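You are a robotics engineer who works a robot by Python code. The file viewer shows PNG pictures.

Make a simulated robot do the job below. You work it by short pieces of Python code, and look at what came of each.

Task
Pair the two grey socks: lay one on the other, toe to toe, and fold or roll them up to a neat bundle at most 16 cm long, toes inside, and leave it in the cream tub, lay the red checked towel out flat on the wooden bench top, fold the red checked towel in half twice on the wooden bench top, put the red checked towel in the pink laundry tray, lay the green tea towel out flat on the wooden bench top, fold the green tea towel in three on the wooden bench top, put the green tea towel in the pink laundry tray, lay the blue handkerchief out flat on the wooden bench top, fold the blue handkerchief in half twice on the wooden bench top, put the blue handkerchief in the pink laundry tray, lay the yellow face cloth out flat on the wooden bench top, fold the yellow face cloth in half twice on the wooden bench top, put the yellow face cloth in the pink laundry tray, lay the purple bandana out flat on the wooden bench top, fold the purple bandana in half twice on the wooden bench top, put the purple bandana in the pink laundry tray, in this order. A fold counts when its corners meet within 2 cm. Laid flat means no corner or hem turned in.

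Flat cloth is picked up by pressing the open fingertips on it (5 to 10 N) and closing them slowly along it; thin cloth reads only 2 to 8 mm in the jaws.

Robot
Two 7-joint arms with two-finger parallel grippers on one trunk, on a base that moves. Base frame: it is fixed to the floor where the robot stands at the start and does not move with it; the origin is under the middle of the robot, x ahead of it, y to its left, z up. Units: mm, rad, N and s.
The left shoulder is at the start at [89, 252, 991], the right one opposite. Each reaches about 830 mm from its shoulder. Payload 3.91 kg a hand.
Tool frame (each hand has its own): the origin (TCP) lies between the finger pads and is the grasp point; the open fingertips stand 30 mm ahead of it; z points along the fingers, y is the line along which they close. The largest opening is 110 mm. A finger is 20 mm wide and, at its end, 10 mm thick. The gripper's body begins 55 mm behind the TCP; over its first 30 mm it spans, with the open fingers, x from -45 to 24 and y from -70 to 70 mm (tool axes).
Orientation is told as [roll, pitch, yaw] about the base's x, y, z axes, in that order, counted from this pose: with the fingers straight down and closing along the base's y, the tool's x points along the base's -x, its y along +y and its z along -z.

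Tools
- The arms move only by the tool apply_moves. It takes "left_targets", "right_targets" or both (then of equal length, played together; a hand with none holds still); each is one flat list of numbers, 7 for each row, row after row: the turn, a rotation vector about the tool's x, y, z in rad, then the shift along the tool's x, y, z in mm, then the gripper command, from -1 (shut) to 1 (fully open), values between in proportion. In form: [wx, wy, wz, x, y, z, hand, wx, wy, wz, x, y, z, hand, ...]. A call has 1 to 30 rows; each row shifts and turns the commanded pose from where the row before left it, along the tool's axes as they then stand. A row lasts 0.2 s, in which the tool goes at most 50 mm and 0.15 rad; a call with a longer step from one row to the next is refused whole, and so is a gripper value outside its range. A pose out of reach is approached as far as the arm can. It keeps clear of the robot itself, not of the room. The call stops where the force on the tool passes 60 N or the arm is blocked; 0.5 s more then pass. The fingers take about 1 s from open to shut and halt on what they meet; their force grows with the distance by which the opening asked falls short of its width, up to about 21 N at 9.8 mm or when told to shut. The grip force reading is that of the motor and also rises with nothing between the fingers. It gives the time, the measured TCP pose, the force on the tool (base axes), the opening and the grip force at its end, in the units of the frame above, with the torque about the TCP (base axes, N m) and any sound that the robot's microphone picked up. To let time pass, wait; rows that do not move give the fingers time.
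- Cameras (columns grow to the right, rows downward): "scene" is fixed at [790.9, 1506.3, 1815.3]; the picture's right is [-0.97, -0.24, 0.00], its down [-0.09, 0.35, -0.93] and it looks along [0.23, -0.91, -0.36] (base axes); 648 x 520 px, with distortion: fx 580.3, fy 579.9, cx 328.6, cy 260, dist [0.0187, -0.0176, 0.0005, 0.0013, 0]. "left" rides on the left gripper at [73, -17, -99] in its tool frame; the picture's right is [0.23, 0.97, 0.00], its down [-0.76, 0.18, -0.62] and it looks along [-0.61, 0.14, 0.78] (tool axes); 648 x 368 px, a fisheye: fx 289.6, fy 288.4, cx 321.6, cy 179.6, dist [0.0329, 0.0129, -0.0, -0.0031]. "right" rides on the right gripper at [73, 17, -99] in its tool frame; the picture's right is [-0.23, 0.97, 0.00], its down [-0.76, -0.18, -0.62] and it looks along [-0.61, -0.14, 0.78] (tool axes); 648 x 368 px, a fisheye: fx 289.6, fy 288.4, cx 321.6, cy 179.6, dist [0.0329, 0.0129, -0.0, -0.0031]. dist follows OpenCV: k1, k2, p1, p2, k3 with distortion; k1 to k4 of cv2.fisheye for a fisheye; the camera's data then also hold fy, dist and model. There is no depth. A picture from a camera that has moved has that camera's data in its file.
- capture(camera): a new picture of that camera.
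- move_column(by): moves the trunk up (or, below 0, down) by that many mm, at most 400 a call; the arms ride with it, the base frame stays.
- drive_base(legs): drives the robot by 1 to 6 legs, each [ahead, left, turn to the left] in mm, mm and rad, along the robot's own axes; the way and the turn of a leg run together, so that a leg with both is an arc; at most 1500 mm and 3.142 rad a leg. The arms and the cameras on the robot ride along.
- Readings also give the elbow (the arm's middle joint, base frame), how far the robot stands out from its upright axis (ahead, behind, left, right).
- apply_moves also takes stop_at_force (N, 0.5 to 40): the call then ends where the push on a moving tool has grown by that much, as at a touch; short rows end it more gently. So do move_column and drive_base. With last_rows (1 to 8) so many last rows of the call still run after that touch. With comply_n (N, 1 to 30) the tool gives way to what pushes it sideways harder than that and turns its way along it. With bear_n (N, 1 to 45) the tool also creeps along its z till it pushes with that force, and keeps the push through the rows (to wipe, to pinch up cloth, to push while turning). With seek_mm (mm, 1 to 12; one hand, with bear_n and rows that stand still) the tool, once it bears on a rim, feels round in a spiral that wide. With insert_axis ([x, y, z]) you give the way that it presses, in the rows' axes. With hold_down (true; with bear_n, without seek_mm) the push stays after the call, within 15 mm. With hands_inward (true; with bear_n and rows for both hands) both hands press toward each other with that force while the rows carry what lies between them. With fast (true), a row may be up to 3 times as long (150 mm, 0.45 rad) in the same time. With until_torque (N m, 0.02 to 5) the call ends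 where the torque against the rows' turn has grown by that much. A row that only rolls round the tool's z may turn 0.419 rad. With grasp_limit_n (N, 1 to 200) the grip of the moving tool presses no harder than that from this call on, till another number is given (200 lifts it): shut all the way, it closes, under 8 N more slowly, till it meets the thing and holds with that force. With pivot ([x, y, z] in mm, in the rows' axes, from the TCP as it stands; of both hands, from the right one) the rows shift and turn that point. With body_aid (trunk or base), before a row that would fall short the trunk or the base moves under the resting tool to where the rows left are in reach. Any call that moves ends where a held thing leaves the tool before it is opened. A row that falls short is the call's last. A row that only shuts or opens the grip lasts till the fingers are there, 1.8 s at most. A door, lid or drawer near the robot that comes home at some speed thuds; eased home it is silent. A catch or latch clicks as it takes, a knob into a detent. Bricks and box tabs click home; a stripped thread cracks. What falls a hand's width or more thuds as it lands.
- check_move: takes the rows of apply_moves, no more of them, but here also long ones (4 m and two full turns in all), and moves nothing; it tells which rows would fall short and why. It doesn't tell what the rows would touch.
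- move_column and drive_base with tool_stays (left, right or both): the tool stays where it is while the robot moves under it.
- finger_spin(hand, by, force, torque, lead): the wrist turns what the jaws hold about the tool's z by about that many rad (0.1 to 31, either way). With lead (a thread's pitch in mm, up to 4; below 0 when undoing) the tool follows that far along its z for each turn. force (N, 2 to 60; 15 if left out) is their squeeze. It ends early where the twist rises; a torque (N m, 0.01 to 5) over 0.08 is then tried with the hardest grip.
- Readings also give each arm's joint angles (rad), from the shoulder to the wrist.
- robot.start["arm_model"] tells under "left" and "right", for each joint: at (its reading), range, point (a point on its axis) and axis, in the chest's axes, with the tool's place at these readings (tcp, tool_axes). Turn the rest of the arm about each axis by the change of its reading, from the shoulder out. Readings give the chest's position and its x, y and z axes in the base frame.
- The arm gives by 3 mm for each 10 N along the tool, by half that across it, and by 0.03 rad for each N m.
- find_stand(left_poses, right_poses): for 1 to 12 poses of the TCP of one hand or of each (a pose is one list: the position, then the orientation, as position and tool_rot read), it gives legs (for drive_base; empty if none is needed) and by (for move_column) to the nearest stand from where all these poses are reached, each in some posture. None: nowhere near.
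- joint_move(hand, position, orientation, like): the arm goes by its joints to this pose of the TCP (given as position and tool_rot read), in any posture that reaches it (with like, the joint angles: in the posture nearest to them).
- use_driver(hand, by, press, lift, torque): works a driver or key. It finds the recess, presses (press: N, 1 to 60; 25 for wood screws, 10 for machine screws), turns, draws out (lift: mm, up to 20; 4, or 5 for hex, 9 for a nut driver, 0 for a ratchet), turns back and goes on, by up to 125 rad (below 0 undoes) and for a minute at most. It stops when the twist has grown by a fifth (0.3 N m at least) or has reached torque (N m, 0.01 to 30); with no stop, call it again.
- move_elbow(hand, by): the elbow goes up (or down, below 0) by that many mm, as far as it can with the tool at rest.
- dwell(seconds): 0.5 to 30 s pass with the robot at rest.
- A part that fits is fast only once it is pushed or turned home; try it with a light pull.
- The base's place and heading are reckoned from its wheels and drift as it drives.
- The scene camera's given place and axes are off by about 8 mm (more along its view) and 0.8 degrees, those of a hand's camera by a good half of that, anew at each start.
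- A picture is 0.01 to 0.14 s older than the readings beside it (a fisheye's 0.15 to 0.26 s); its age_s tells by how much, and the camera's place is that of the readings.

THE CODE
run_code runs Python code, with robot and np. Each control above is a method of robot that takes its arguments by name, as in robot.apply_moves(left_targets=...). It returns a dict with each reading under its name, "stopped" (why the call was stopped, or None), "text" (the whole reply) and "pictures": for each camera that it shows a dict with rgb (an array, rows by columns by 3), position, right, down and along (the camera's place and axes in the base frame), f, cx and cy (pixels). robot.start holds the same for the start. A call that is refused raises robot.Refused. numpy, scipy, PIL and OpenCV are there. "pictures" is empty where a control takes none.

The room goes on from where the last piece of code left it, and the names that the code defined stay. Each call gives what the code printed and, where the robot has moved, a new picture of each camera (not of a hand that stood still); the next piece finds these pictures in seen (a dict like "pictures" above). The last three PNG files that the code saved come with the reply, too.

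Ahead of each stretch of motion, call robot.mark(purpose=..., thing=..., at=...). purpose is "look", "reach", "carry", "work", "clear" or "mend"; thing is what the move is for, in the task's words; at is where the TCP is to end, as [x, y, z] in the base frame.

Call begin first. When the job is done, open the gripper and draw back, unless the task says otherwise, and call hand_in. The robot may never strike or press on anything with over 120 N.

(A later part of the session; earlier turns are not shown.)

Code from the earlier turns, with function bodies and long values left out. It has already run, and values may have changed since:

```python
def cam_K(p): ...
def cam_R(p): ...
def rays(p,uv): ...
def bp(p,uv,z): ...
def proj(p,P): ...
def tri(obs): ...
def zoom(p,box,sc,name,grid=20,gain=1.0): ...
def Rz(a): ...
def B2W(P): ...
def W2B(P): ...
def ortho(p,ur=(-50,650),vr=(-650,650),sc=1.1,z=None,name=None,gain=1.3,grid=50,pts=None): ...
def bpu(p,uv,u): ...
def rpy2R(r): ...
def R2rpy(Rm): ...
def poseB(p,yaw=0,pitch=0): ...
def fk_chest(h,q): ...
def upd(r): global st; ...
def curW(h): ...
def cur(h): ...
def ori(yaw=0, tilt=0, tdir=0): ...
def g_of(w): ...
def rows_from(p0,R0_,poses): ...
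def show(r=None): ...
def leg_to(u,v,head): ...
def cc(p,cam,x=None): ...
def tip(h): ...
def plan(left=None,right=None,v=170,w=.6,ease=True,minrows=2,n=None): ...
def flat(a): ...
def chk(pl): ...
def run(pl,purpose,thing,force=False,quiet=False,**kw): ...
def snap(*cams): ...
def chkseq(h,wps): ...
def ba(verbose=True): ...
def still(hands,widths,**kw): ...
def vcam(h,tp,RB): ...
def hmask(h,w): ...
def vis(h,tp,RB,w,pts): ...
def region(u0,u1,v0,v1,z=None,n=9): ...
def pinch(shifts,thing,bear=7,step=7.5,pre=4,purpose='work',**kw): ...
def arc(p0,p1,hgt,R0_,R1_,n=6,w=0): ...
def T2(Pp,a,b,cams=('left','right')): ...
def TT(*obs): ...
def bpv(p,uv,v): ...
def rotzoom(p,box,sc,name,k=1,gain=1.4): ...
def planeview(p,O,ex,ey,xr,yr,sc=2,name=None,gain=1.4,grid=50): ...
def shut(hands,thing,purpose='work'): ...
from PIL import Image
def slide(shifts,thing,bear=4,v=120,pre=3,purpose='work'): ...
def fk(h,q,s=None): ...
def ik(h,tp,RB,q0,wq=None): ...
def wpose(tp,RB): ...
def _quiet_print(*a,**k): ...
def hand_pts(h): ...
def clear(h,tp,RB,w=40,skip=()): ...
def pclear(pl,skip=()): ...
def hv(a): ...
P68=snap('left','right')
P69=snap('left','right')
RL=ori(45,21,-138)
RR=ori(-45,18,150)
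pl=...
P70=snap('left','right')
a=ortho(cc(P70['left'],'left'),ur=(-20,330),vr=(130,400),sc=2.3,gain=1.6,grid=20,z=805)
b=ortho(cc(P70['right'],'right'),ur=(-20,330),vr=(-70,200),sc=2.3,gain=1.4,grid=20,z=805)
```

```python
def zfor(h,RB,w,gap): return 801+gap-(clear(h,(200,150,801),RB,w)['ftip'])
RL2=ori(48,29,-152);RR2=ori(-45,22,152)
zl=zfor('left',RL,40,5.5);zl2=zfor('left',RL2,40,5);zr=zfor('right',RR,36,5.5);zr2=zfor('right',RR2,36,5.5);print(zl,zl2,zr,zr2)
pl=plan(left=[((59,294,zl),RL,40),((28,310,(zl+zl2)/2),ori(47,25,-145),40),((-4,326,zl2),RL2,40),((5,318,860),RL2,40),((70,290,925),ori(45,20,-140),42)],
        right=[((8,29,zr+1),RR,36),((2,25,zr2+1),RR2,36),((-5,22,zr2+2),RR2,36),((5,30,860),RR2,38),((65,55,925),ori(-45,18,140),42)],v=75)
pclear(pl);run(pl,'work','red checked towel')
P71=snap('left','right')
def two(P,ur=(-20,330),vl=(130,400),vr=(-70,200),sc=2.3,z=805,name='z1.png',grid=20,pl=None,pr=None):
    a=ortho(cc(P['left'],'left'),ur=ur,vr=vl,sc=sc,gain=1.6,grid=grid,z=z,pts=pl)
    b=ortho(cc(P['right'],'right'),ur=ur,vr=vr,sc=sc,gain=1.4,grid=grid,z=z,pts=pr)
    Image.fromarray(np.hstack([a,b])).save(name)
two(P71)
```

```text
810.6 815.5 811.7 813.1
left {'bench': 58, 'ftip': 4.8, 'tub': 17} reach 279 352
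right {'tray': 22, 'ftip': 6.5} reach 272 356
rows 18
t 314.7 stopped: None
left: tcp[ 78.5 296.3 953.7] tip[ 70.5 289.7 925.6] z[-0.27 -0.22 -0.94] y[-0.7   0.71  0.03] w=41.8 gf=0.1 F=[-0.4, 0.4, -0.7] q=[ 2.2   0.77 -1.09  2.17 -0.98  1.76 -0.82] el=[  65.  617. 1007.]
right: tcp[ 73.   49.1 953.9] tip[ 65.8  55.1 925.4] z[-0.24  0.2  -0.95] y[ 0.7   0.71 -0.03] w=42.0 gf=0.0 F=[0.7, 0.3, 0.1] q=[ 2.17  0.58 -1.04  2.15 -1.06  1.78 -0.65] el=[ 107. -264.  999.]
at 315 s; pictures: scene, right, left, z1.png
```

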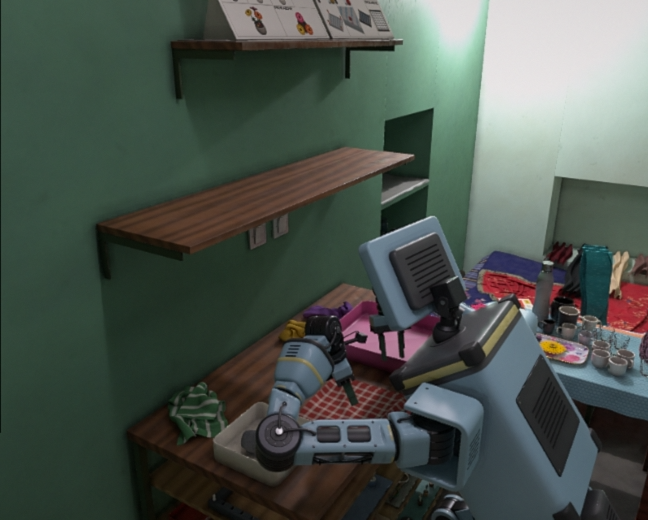

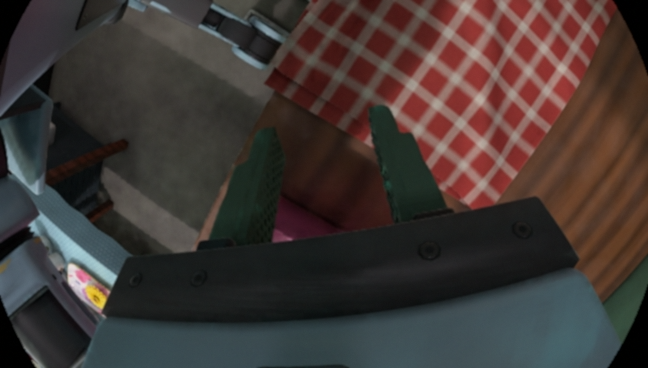

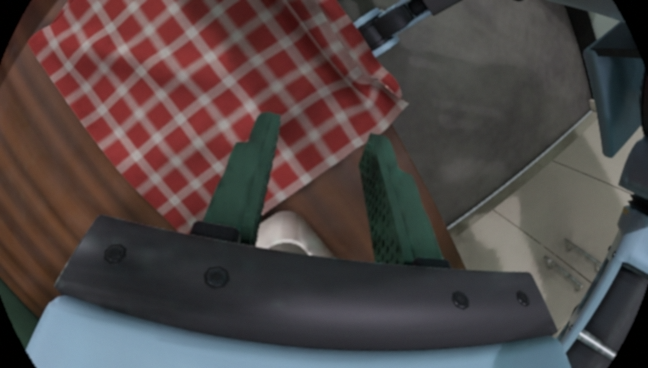

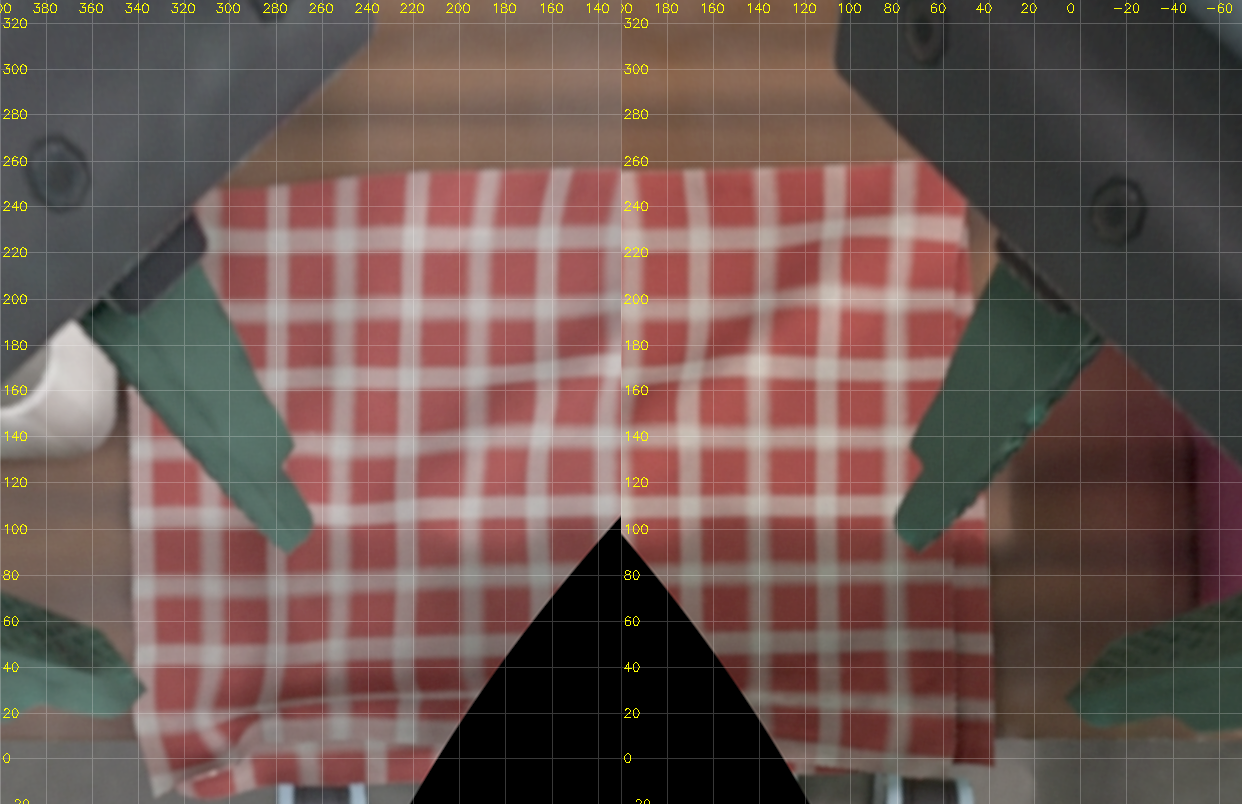

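```python
zoom(P71['left'],(310,20,430,140),8,'z1.png',gain=1.7,grid=10)
zoom(P71['right'],(245,10,365,130),8,'z2.png',gain=2,grid=10)
two(P71,ur=(-40,80),vl=(240,370),vr=(0,130),sc=4.5,z=802,name='z3.png',grid=10)
```

```text
at 315 s; pictures: z1.png, z2.png, z3.png
```

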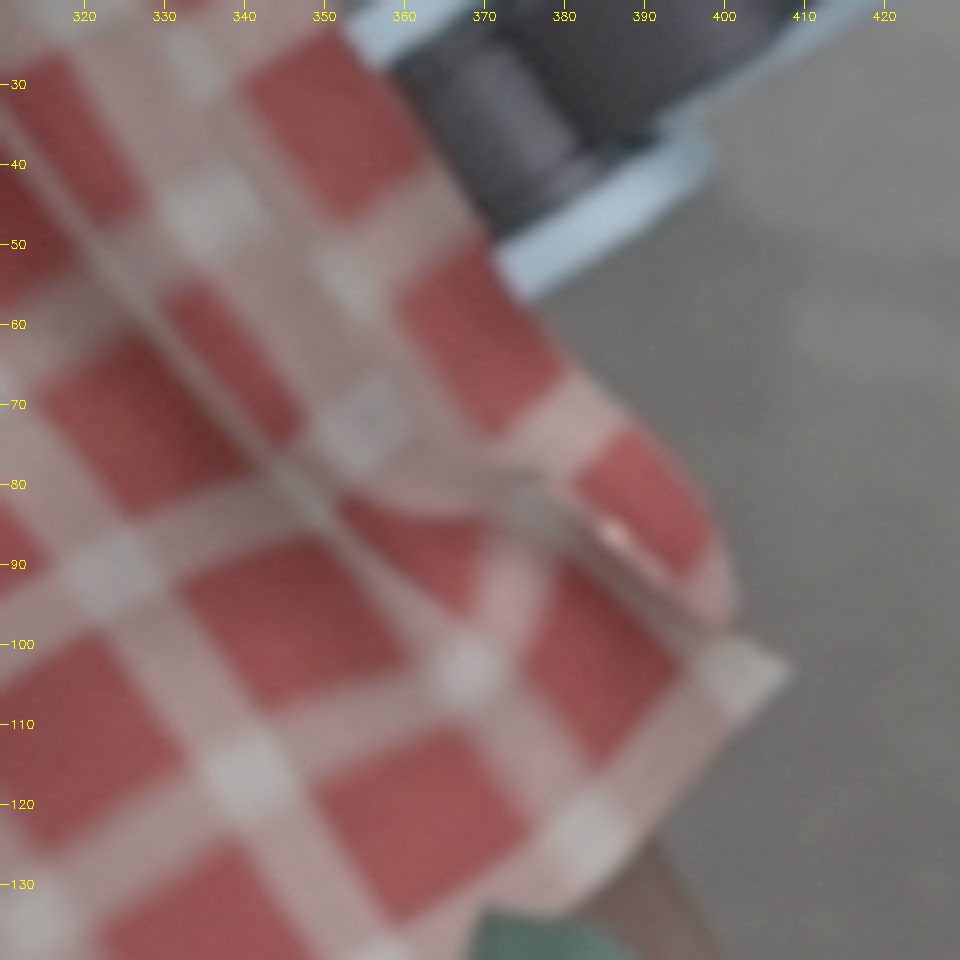

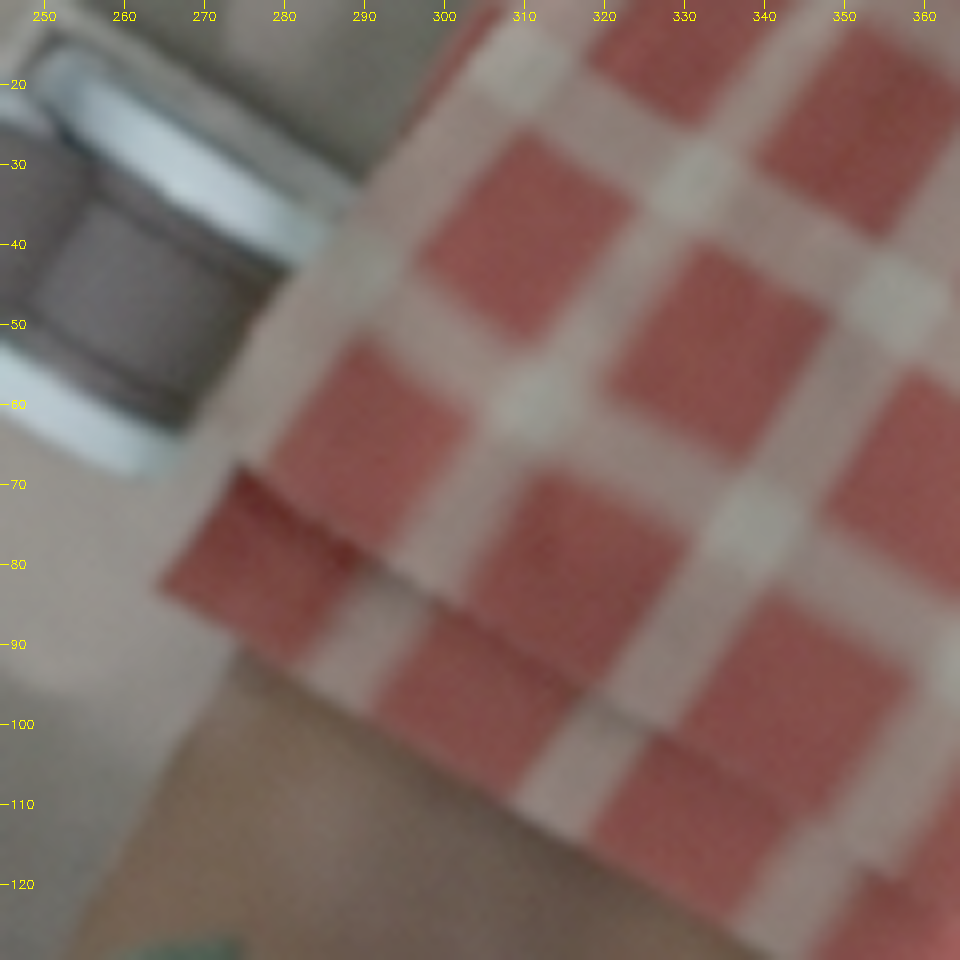

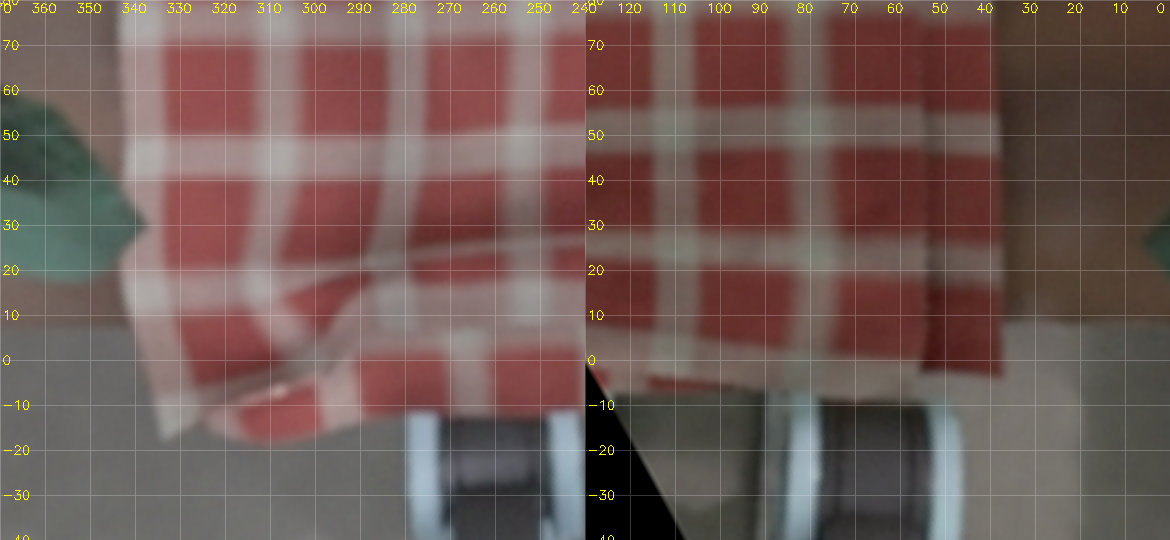

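```python
RL=ori(90,0,0);RR=ori(-90,0,0)
pl=plan(left=[((160,300,915),ori(68,10,-140),40),((236,305,880),RL,38)],right=[((160,65,915),ori(-68,9,140),40),((244,74,880),RR,38)],v=170)
pclear(pl);run(pl,'reach','red checked towel')
P72=snap('left','right')
two(P72,ur=(160,320),vl=(230,390),vr=(0,160),sc=3.6,z=805,grid=20)
```

```text
left {'tub': 36} reach 358 449
right {} reach 363 480
rows 9
t 317.0 stopped: None
left: tcp[234.8 306.8 909.3] tip[235.  306.9 879.3] z[ 0.  0. -1.] y[-1. -0. -0.] w=37.9 gf=0.1 F=[-0.5, -0.5, 0.5] q=[ 2.31  0.62 -1.39  1.79 -1.44  1.78 -0.38] el=[  92.  574. 1026.]
right: tcp[246.6  74.6 908.6] tip[246.6  74.7 878.6] z[-0.  0. -1.] y[1. 0. 0.] w=38.4 gf=0.0 F=[0.2, 0.8, 0.9] q=[ 2.32  0.4  -1.42  1.64 -1.44  1.76 -0.3 ] el=[ 129. -203. 1035.]
at 317 s; pictures: scene, right, left, z1.png
```

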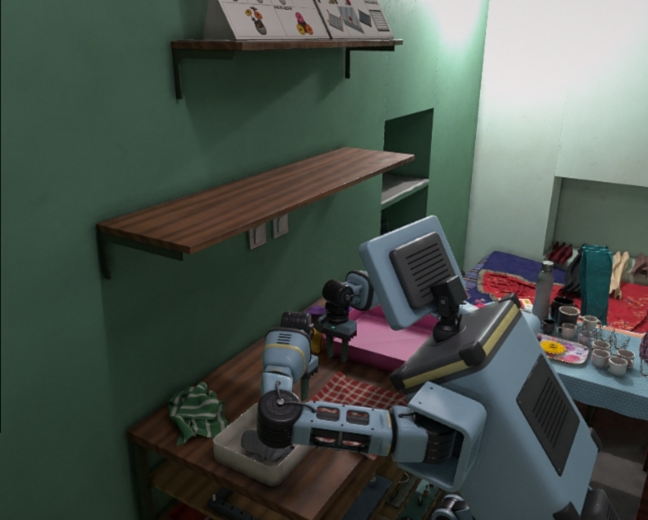

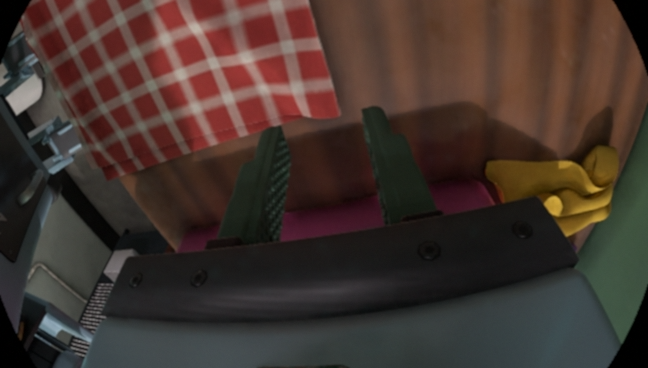

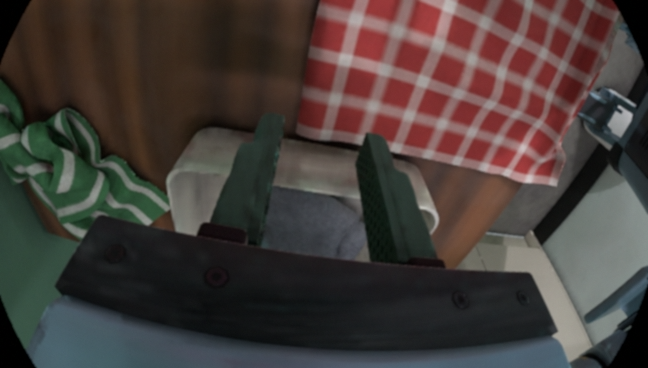

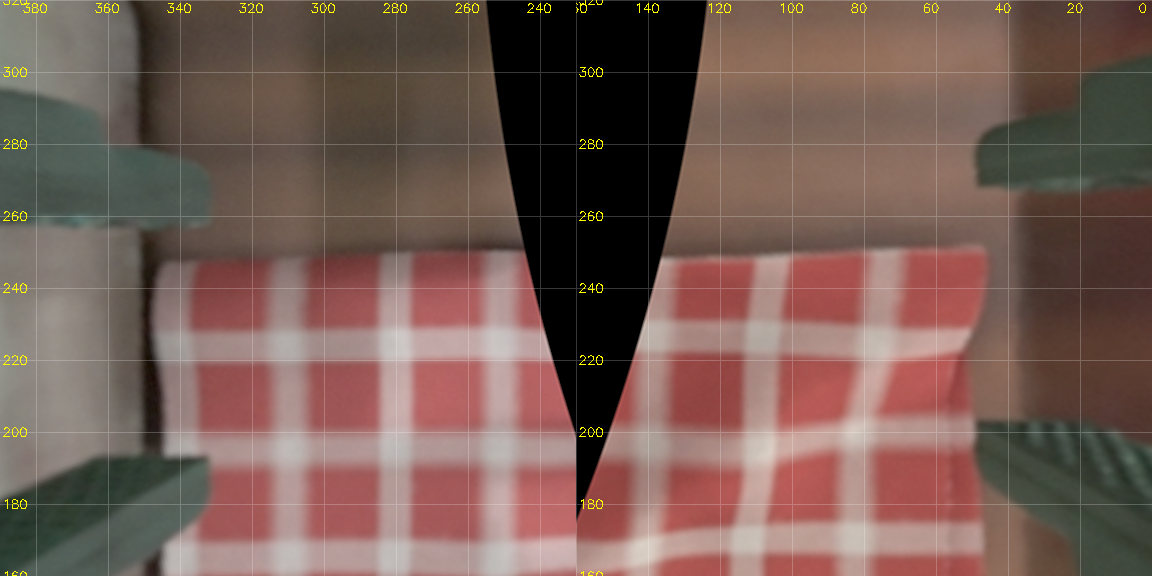

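```python
pl=plan(left=[((235,317,840),RL,36),((234,317,810),RL,36)],right=[((238,77,840),RR,36),((237,77,810),RR,36)],v=130)
pclear(pl);run(pl,'reach','red checked towel',quiet=True)
pinch({'left':(-18,0,0),'right':(-18,0,0)},'red checked towel',bear=6,step=9)
P73=snap('left','right')
```

```text
left {'ftip': 9.0, 'tub': 22} reach 433 445
right {'ftip': 9.0} reach 464 479
t 320.7 stopped: None
left: tcp[217.2 316.4 831.4] tip[217.3 316.4 801.4] z[ 0.  0. -1.] y[-1. -0. -0.] w=0.1 gf=1.1 F=[0.3, -1.2, 6.7] q=[ 2.18  0.7  -1.46  1.92 -1.55  1.66 -0.35] el=[ 84. 591. 992.]
right: tcp[217.3  77.1 832.2] tip[217.3  76.9 802.2] z[ 0.   -0.01 -1.  ] y[ 1. -0.  0.] w=6.7 gf=11.7 F=[1.9, -0.7, 6.4] q=[ 2.22  0.44 -1.51  1.8  -1.54  1.64 -0.2 ] el=[ 129. -217. 1002.]
at 321 s; pictures: scene, right, left
```

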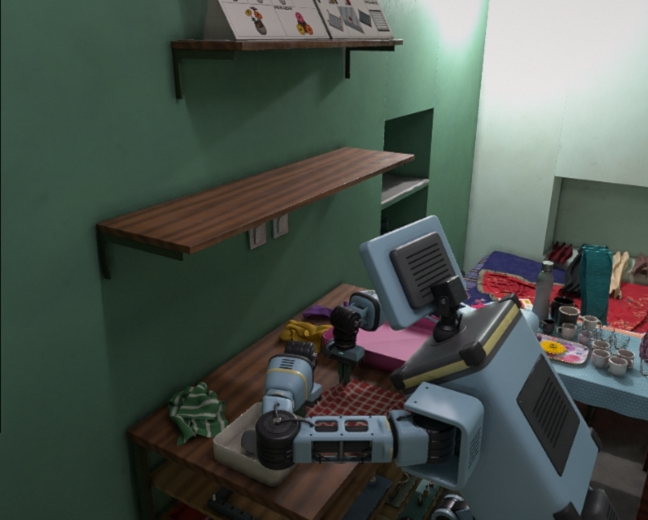

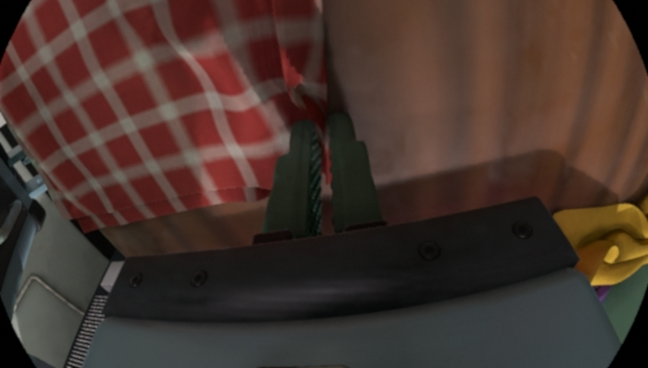

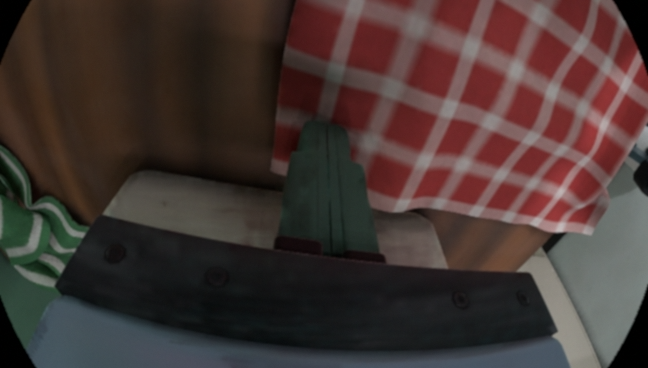

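```python
RL=ori(90,3,180)
pl=plan(left=[((219,317,816),RL,6),((226,317,816),RL,50),((226,317,809),RL,50)],v=90)
run(pl,'mend','red checked towel',quiet=True)
pinch({'left':(-25,0,0)},'red checked towel',bear=7,step=7.5)
P73=snap('left','right')
```

```text
t 324.8 stopped: None
left: tcp[201.5 317.  833.1] tip[199.8 316.9 803.1] z[-0.05 -0.   -1.  ] y[-1.    0.    0.05] w=12.5 gf=19.6 F=[0.0, -0.2, 8.2] q=[ 2.17  0.7  -1.45  1.94 -1.5   1.69 -0.34] el=[ 81. 595. 990.]
right: tcp[217.   77.1 832.2] tip[217.   76.9 802.2] z[ 0.   -0.01 -1.  ] y[ 1. -0.  0.] w=6.7 gf=11.8 F=[1.4, -0.3, 6.5] q=[ 2.22  0.44 -1.51  1.8  -1.54  1.64 -0.2 ] el=[ 129. -217. 1002.]
at 325 s; pictures: scene, left
```

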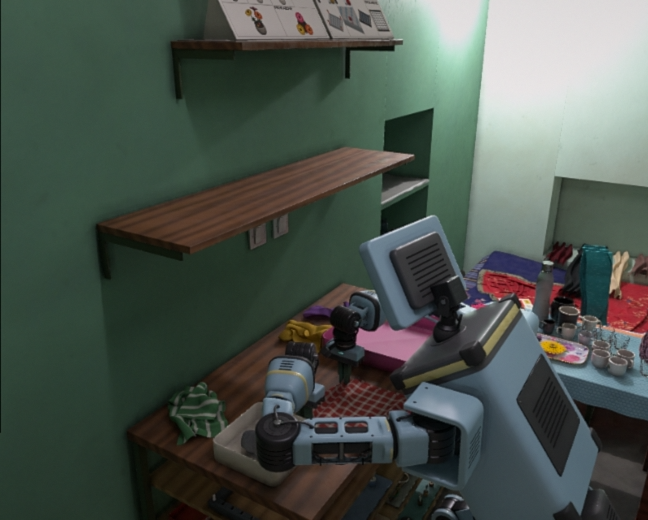

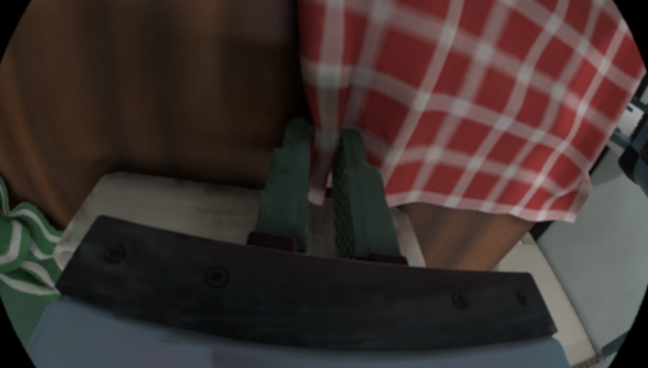

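```python
pl=plan(left=[((168,313,862),ori(90,10,-150)),((115,300,955),ori(90,20,-135)),((92,293,1008),ori(90,22,-130)),((125,292,985),ori(90,20,-130)),((215,292,897),ori(90,10,-130)),((280,292,835),ori(90,4,0)),((304,292,811),ori(90,10,0))],
        right=[((183,72,864),ori(-90,10,150)),((126,58,960),ori(-90,20,135)),((95,51,1016),ori(-90,22,130)),((128,50,993),ori(-90,20,130)),((220,50,903),ori(-90,10,130)),((289,50,836),ori(-90,4,0)),((313,50,810),ori(-90,10,0))],v=150)
pclear(pl);run(pl,'work','red checked towel')
P74=snap('left','right')
two(P74,ur=(30,360),vl=(150,380),vr=(-30,200),sc=2.6,z=804,grid=20)
```

```text
left {'ftip': 8.1, 'tub': 18} reach 397 470
right {'tray': 56, 'ftip': 7.3} reach 417 491
rows 20
t 329.3 stopped: None
left: tcp[298.7 292.  836.2] tip[303.8 292.2 806.6] z[ 0.17  0.   -0.99] y[-0.99  0.   -0.17] w=12.0 gf=19.4 F=[0.1, -0.4, 0.5] q=[ 2.21  0.56 -1.48  1.69 -1.71  1.59 -0.45] el=[106. 554. 994.]
right: tcp[307.3  48.1 838. ] tip[312.4  48.4 808.4] z[ 0.17  0.01 -0.99] y[0.99 0.   0.17] w=6.6 gf=11.5 F=[-0.6, -0.5, 0.8] q=[ 2.22  0.46 -1.5   1.61 -1.7   1.58 -0.42] el=[ 126. -220.  999.]
at 329 s; pictures: scene, right, left, z1.png
```

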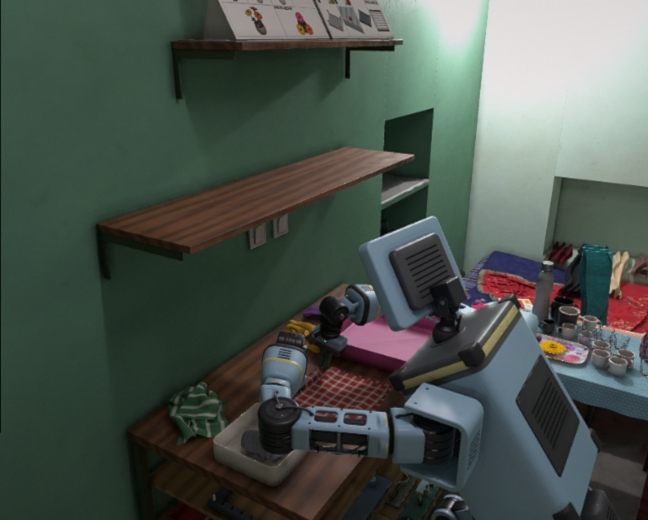

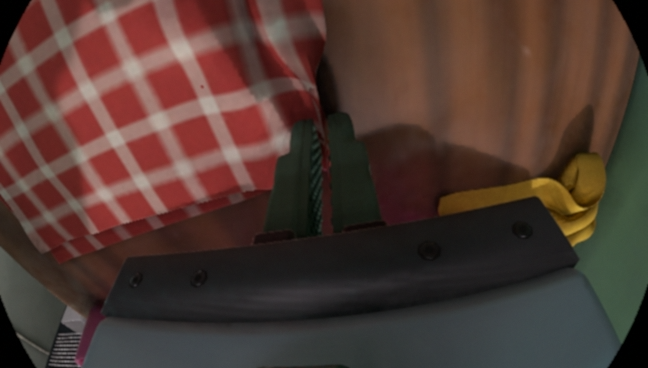

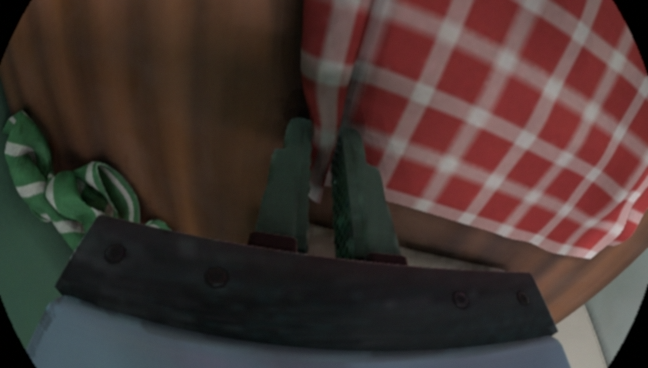

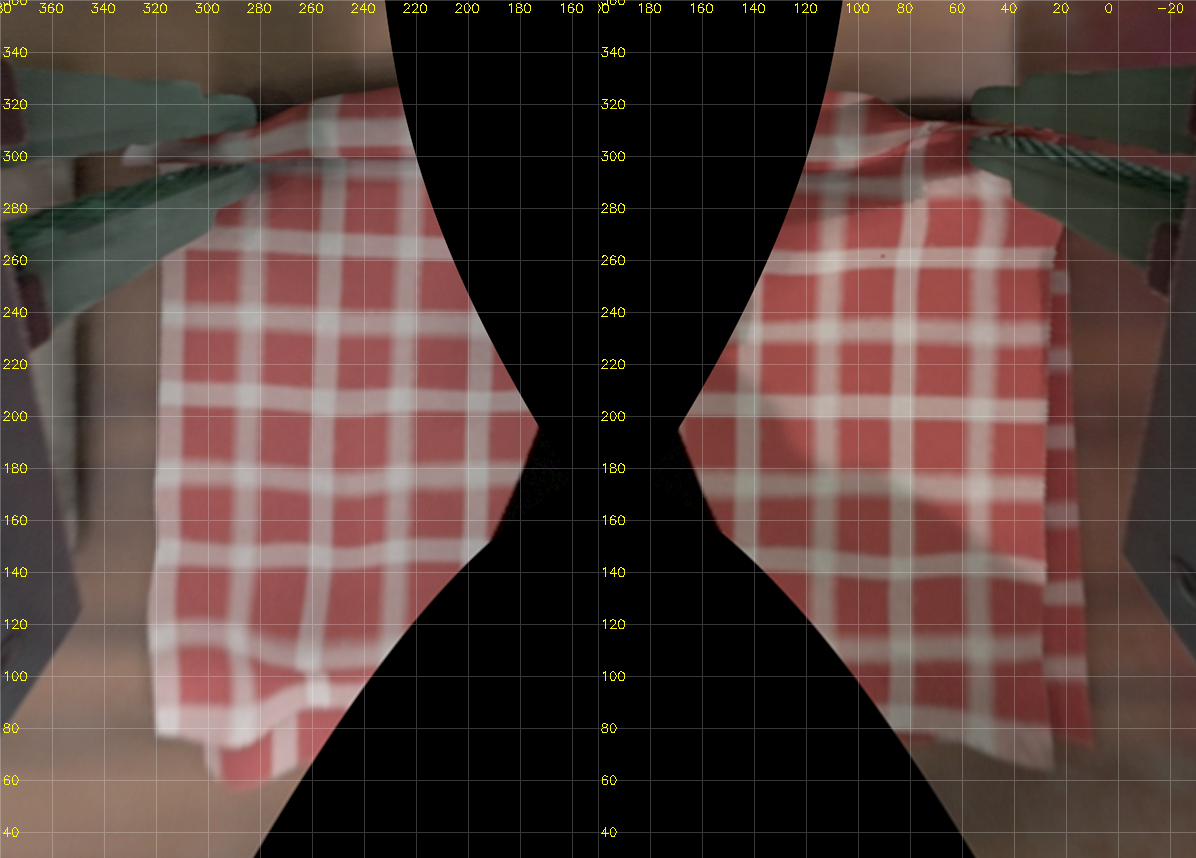

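```python
pl=plan(left=[((320,292,812),None,46),((326,292,850),None,46),((230,295,900),ori(70,10,-120),44),((110,292,870),ori(45,20,-135),44)],
        right=[((331,48,812),None,44),((335,48,850),None,44),((230,48,900),ori(-70,10,120),44),((100,48,870),ori(-45,20,135),44)],v=170)
pclear(pl);run(pl,'mend','red checked towel')
P75=snap('left','right')
two(P75,ur=(30,380),vl=(150,380),vr=(-30,200),sc=2.6,z=804,grid=20)
zoom(P75['left'],(260,0,460,200),5,'z2.png',gain=1.6)
zoom(P75['right'],(190,0,390,200),5,'z3.png',gain=1.8)
```

```text
left {'ftip': 3.2, 'tub': 16} reach 366 500
right {'tray': 53, 'ftip': 4.6} reach 366 517
rows 13
t 332.3 stopped: None
left: tcp[117.5 300.  897.1] tip[110.3 292.6 868.9] z[-0.24 -0.25 -0.94] y[-0.71  0.71 -0.01] w=44.0 gf=0.0 F=[-0.3, -0.6, -0.5] q=[ 2.13  0.81 -1.22  2.12 -1.15  1.66 -0.99] el=[ 60. 623. 986.]
right: tcp[108.3  42.9 897.3] tip[101.2  50.  869. ] z[-0.24  0.24 -0.94] y[ 0.71  0.71 -0.  ] w=43.9 gf=0.0 F=[0.4, -0.1, -0.1] q=[ 2.13  0.68 -1.22  2.12 -1.18  1.64 -0.86] el=[  87. -290.  986.]
at 332 s; pictures: scene, right, left, z1.png, z2.png, z3.png
```

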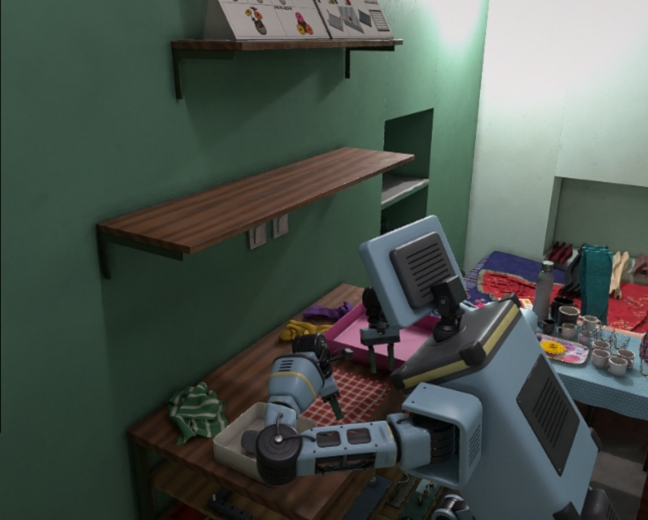

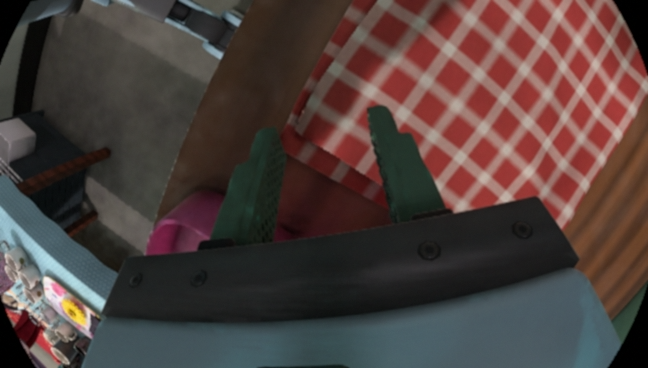

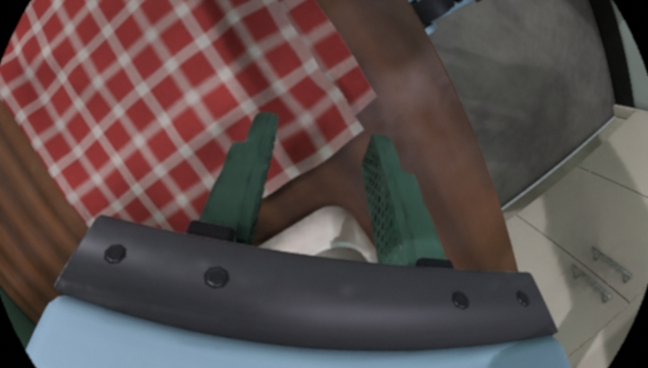

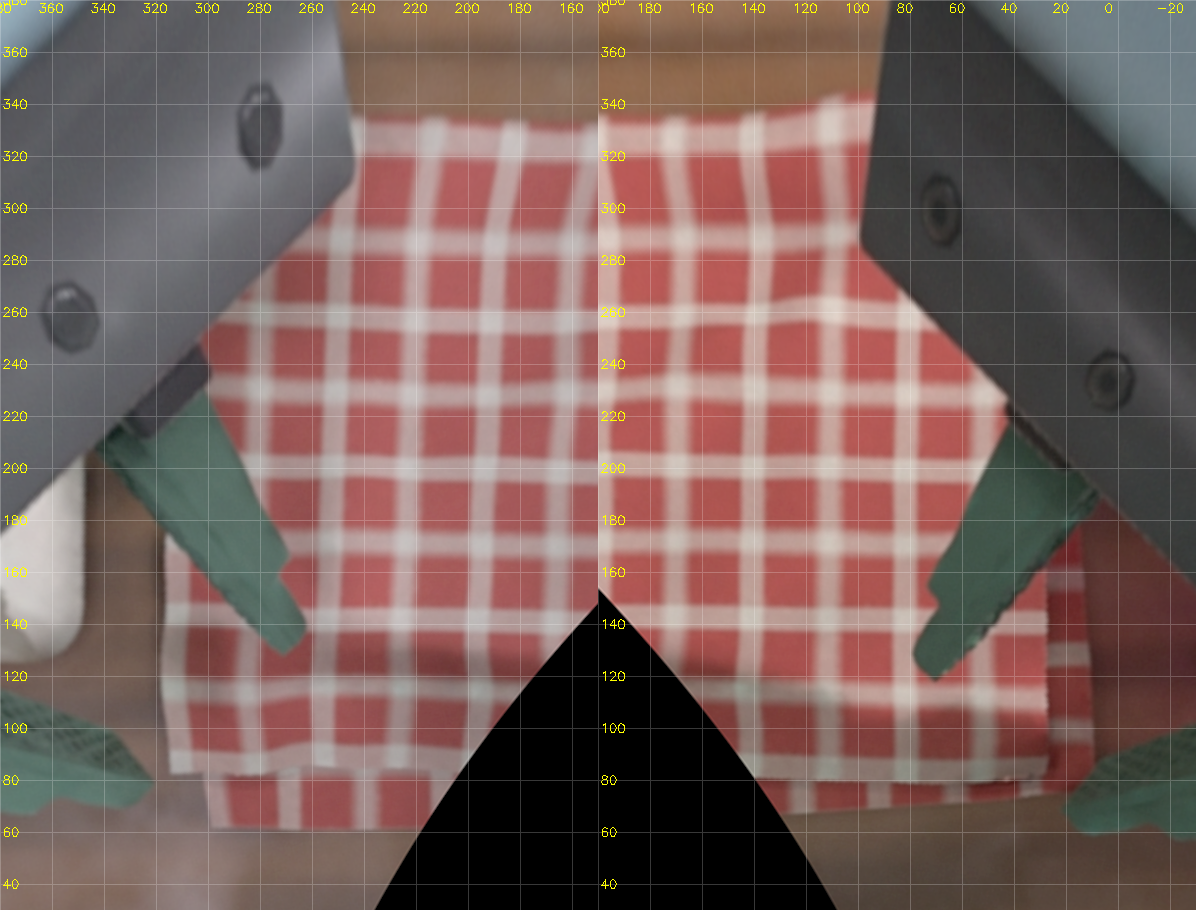

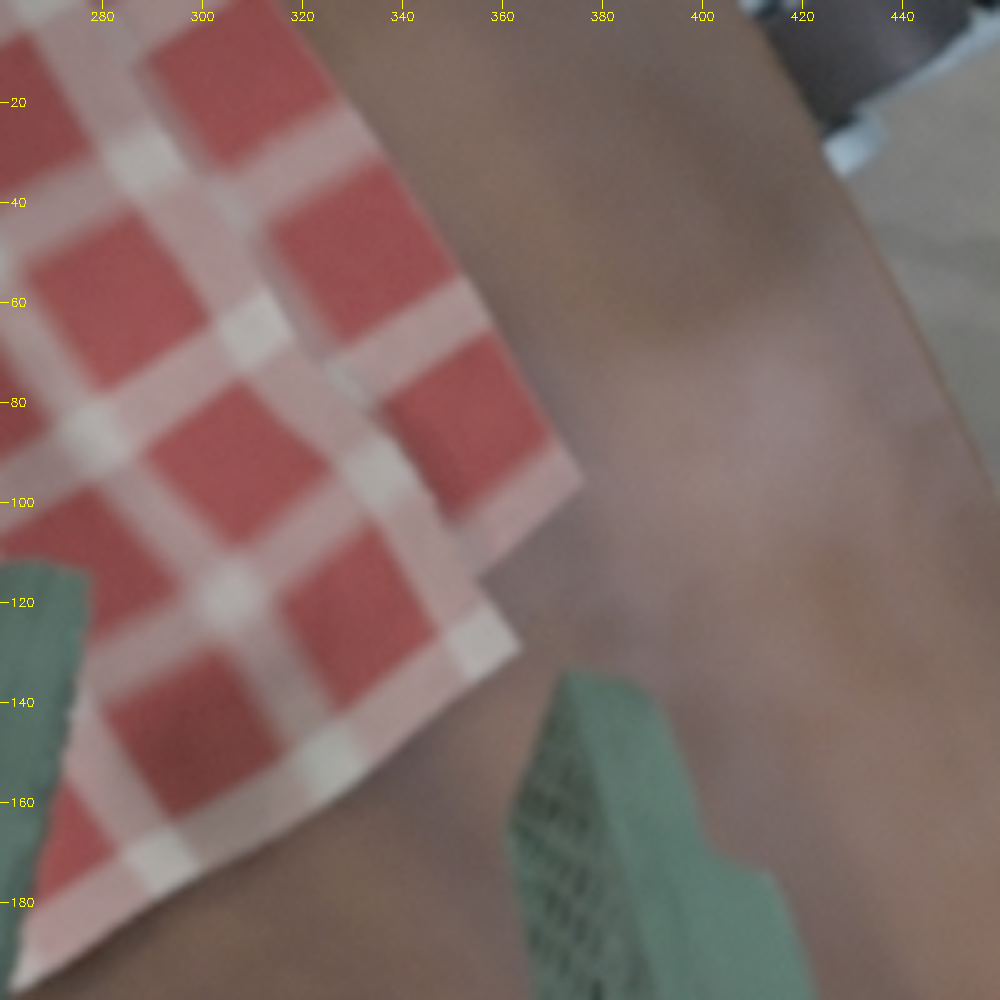

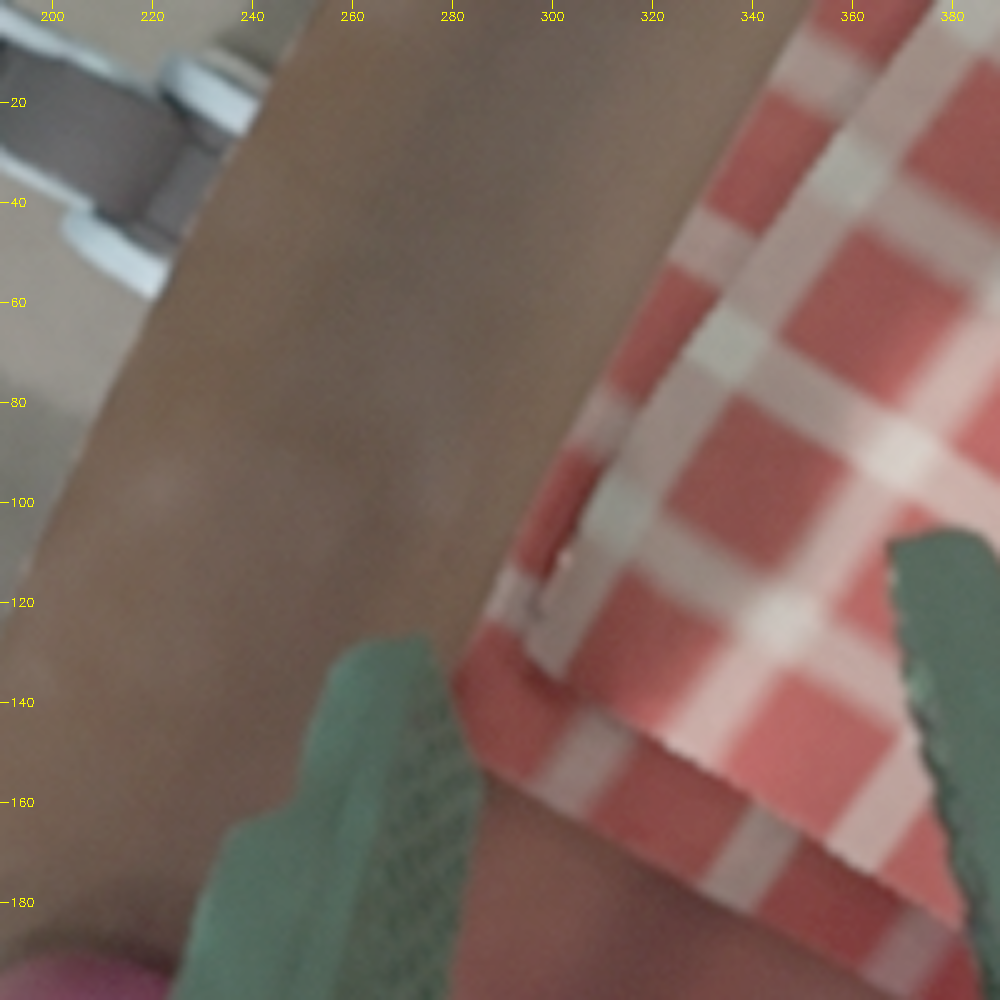

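```python
RL=ori(45,0,0);RR=ori(-45,2.5,-135)
pL=np.array([83,315,0.])+14*hv(-45);pR=np.array([83,26,0.])+13*hv(45)
pl=plan(left=[(pL+[0,0,835],RL,44),(pL+[0,0,811],RL,44)],right=[(pR+[0,0,835],RR,44),(pR+[0,0,812],RR,44)],v=110)
pclear(pl);run(pl,'mend','red checked towel',quiet=True)
pinch({'left':22*hv(-45),'right':22*hv(45)},'red checked towel',bear=3.5,step=7.5,pre=5,purpose='mend')
P76=snap('left','right')
zoom(P76['left'],(230,20,430,220),5,'z2.png',gain=1.6)
zoom(P76['right'],(220,20,420,220),5,'z3.png',gain=1.8)
```

```text
left {'ftip': 10.0, 'tub': 30} reach 300 359
right {'tray': 41, 'ftip': 9.6} reach 324 363
t 336.4 stopped: None
left: tcp[109.7 288.1 832.3] tip[109.6 288.1 802.3] z[-0. -0. -1.] y[-0.71  0.71  0.  ] w=2.5 gf=15.1 F=[-1.0, 1.3, 3.8] q=[ 2.13  0.7  -1.4   2.28 -1.52  1.7  -0.77] el=[ 84. 594. 981.]
right: tcp[108.4  53.3 831.9] tip[107.4  52.4 801.9] z[-0.03 -0.03 -1.  ] y[ 0.71  0.7  -0.04] w=2.1 gf=13.1 F=[-0.7, -0.5, 5.0] q=[ 2.16  0.54 -1.43  2.2  -1.49  1.71 -0.68] el=[ 113. -244.  986.]
at 337 s; pictures: scene, right, left, z2.png, z3.png
```

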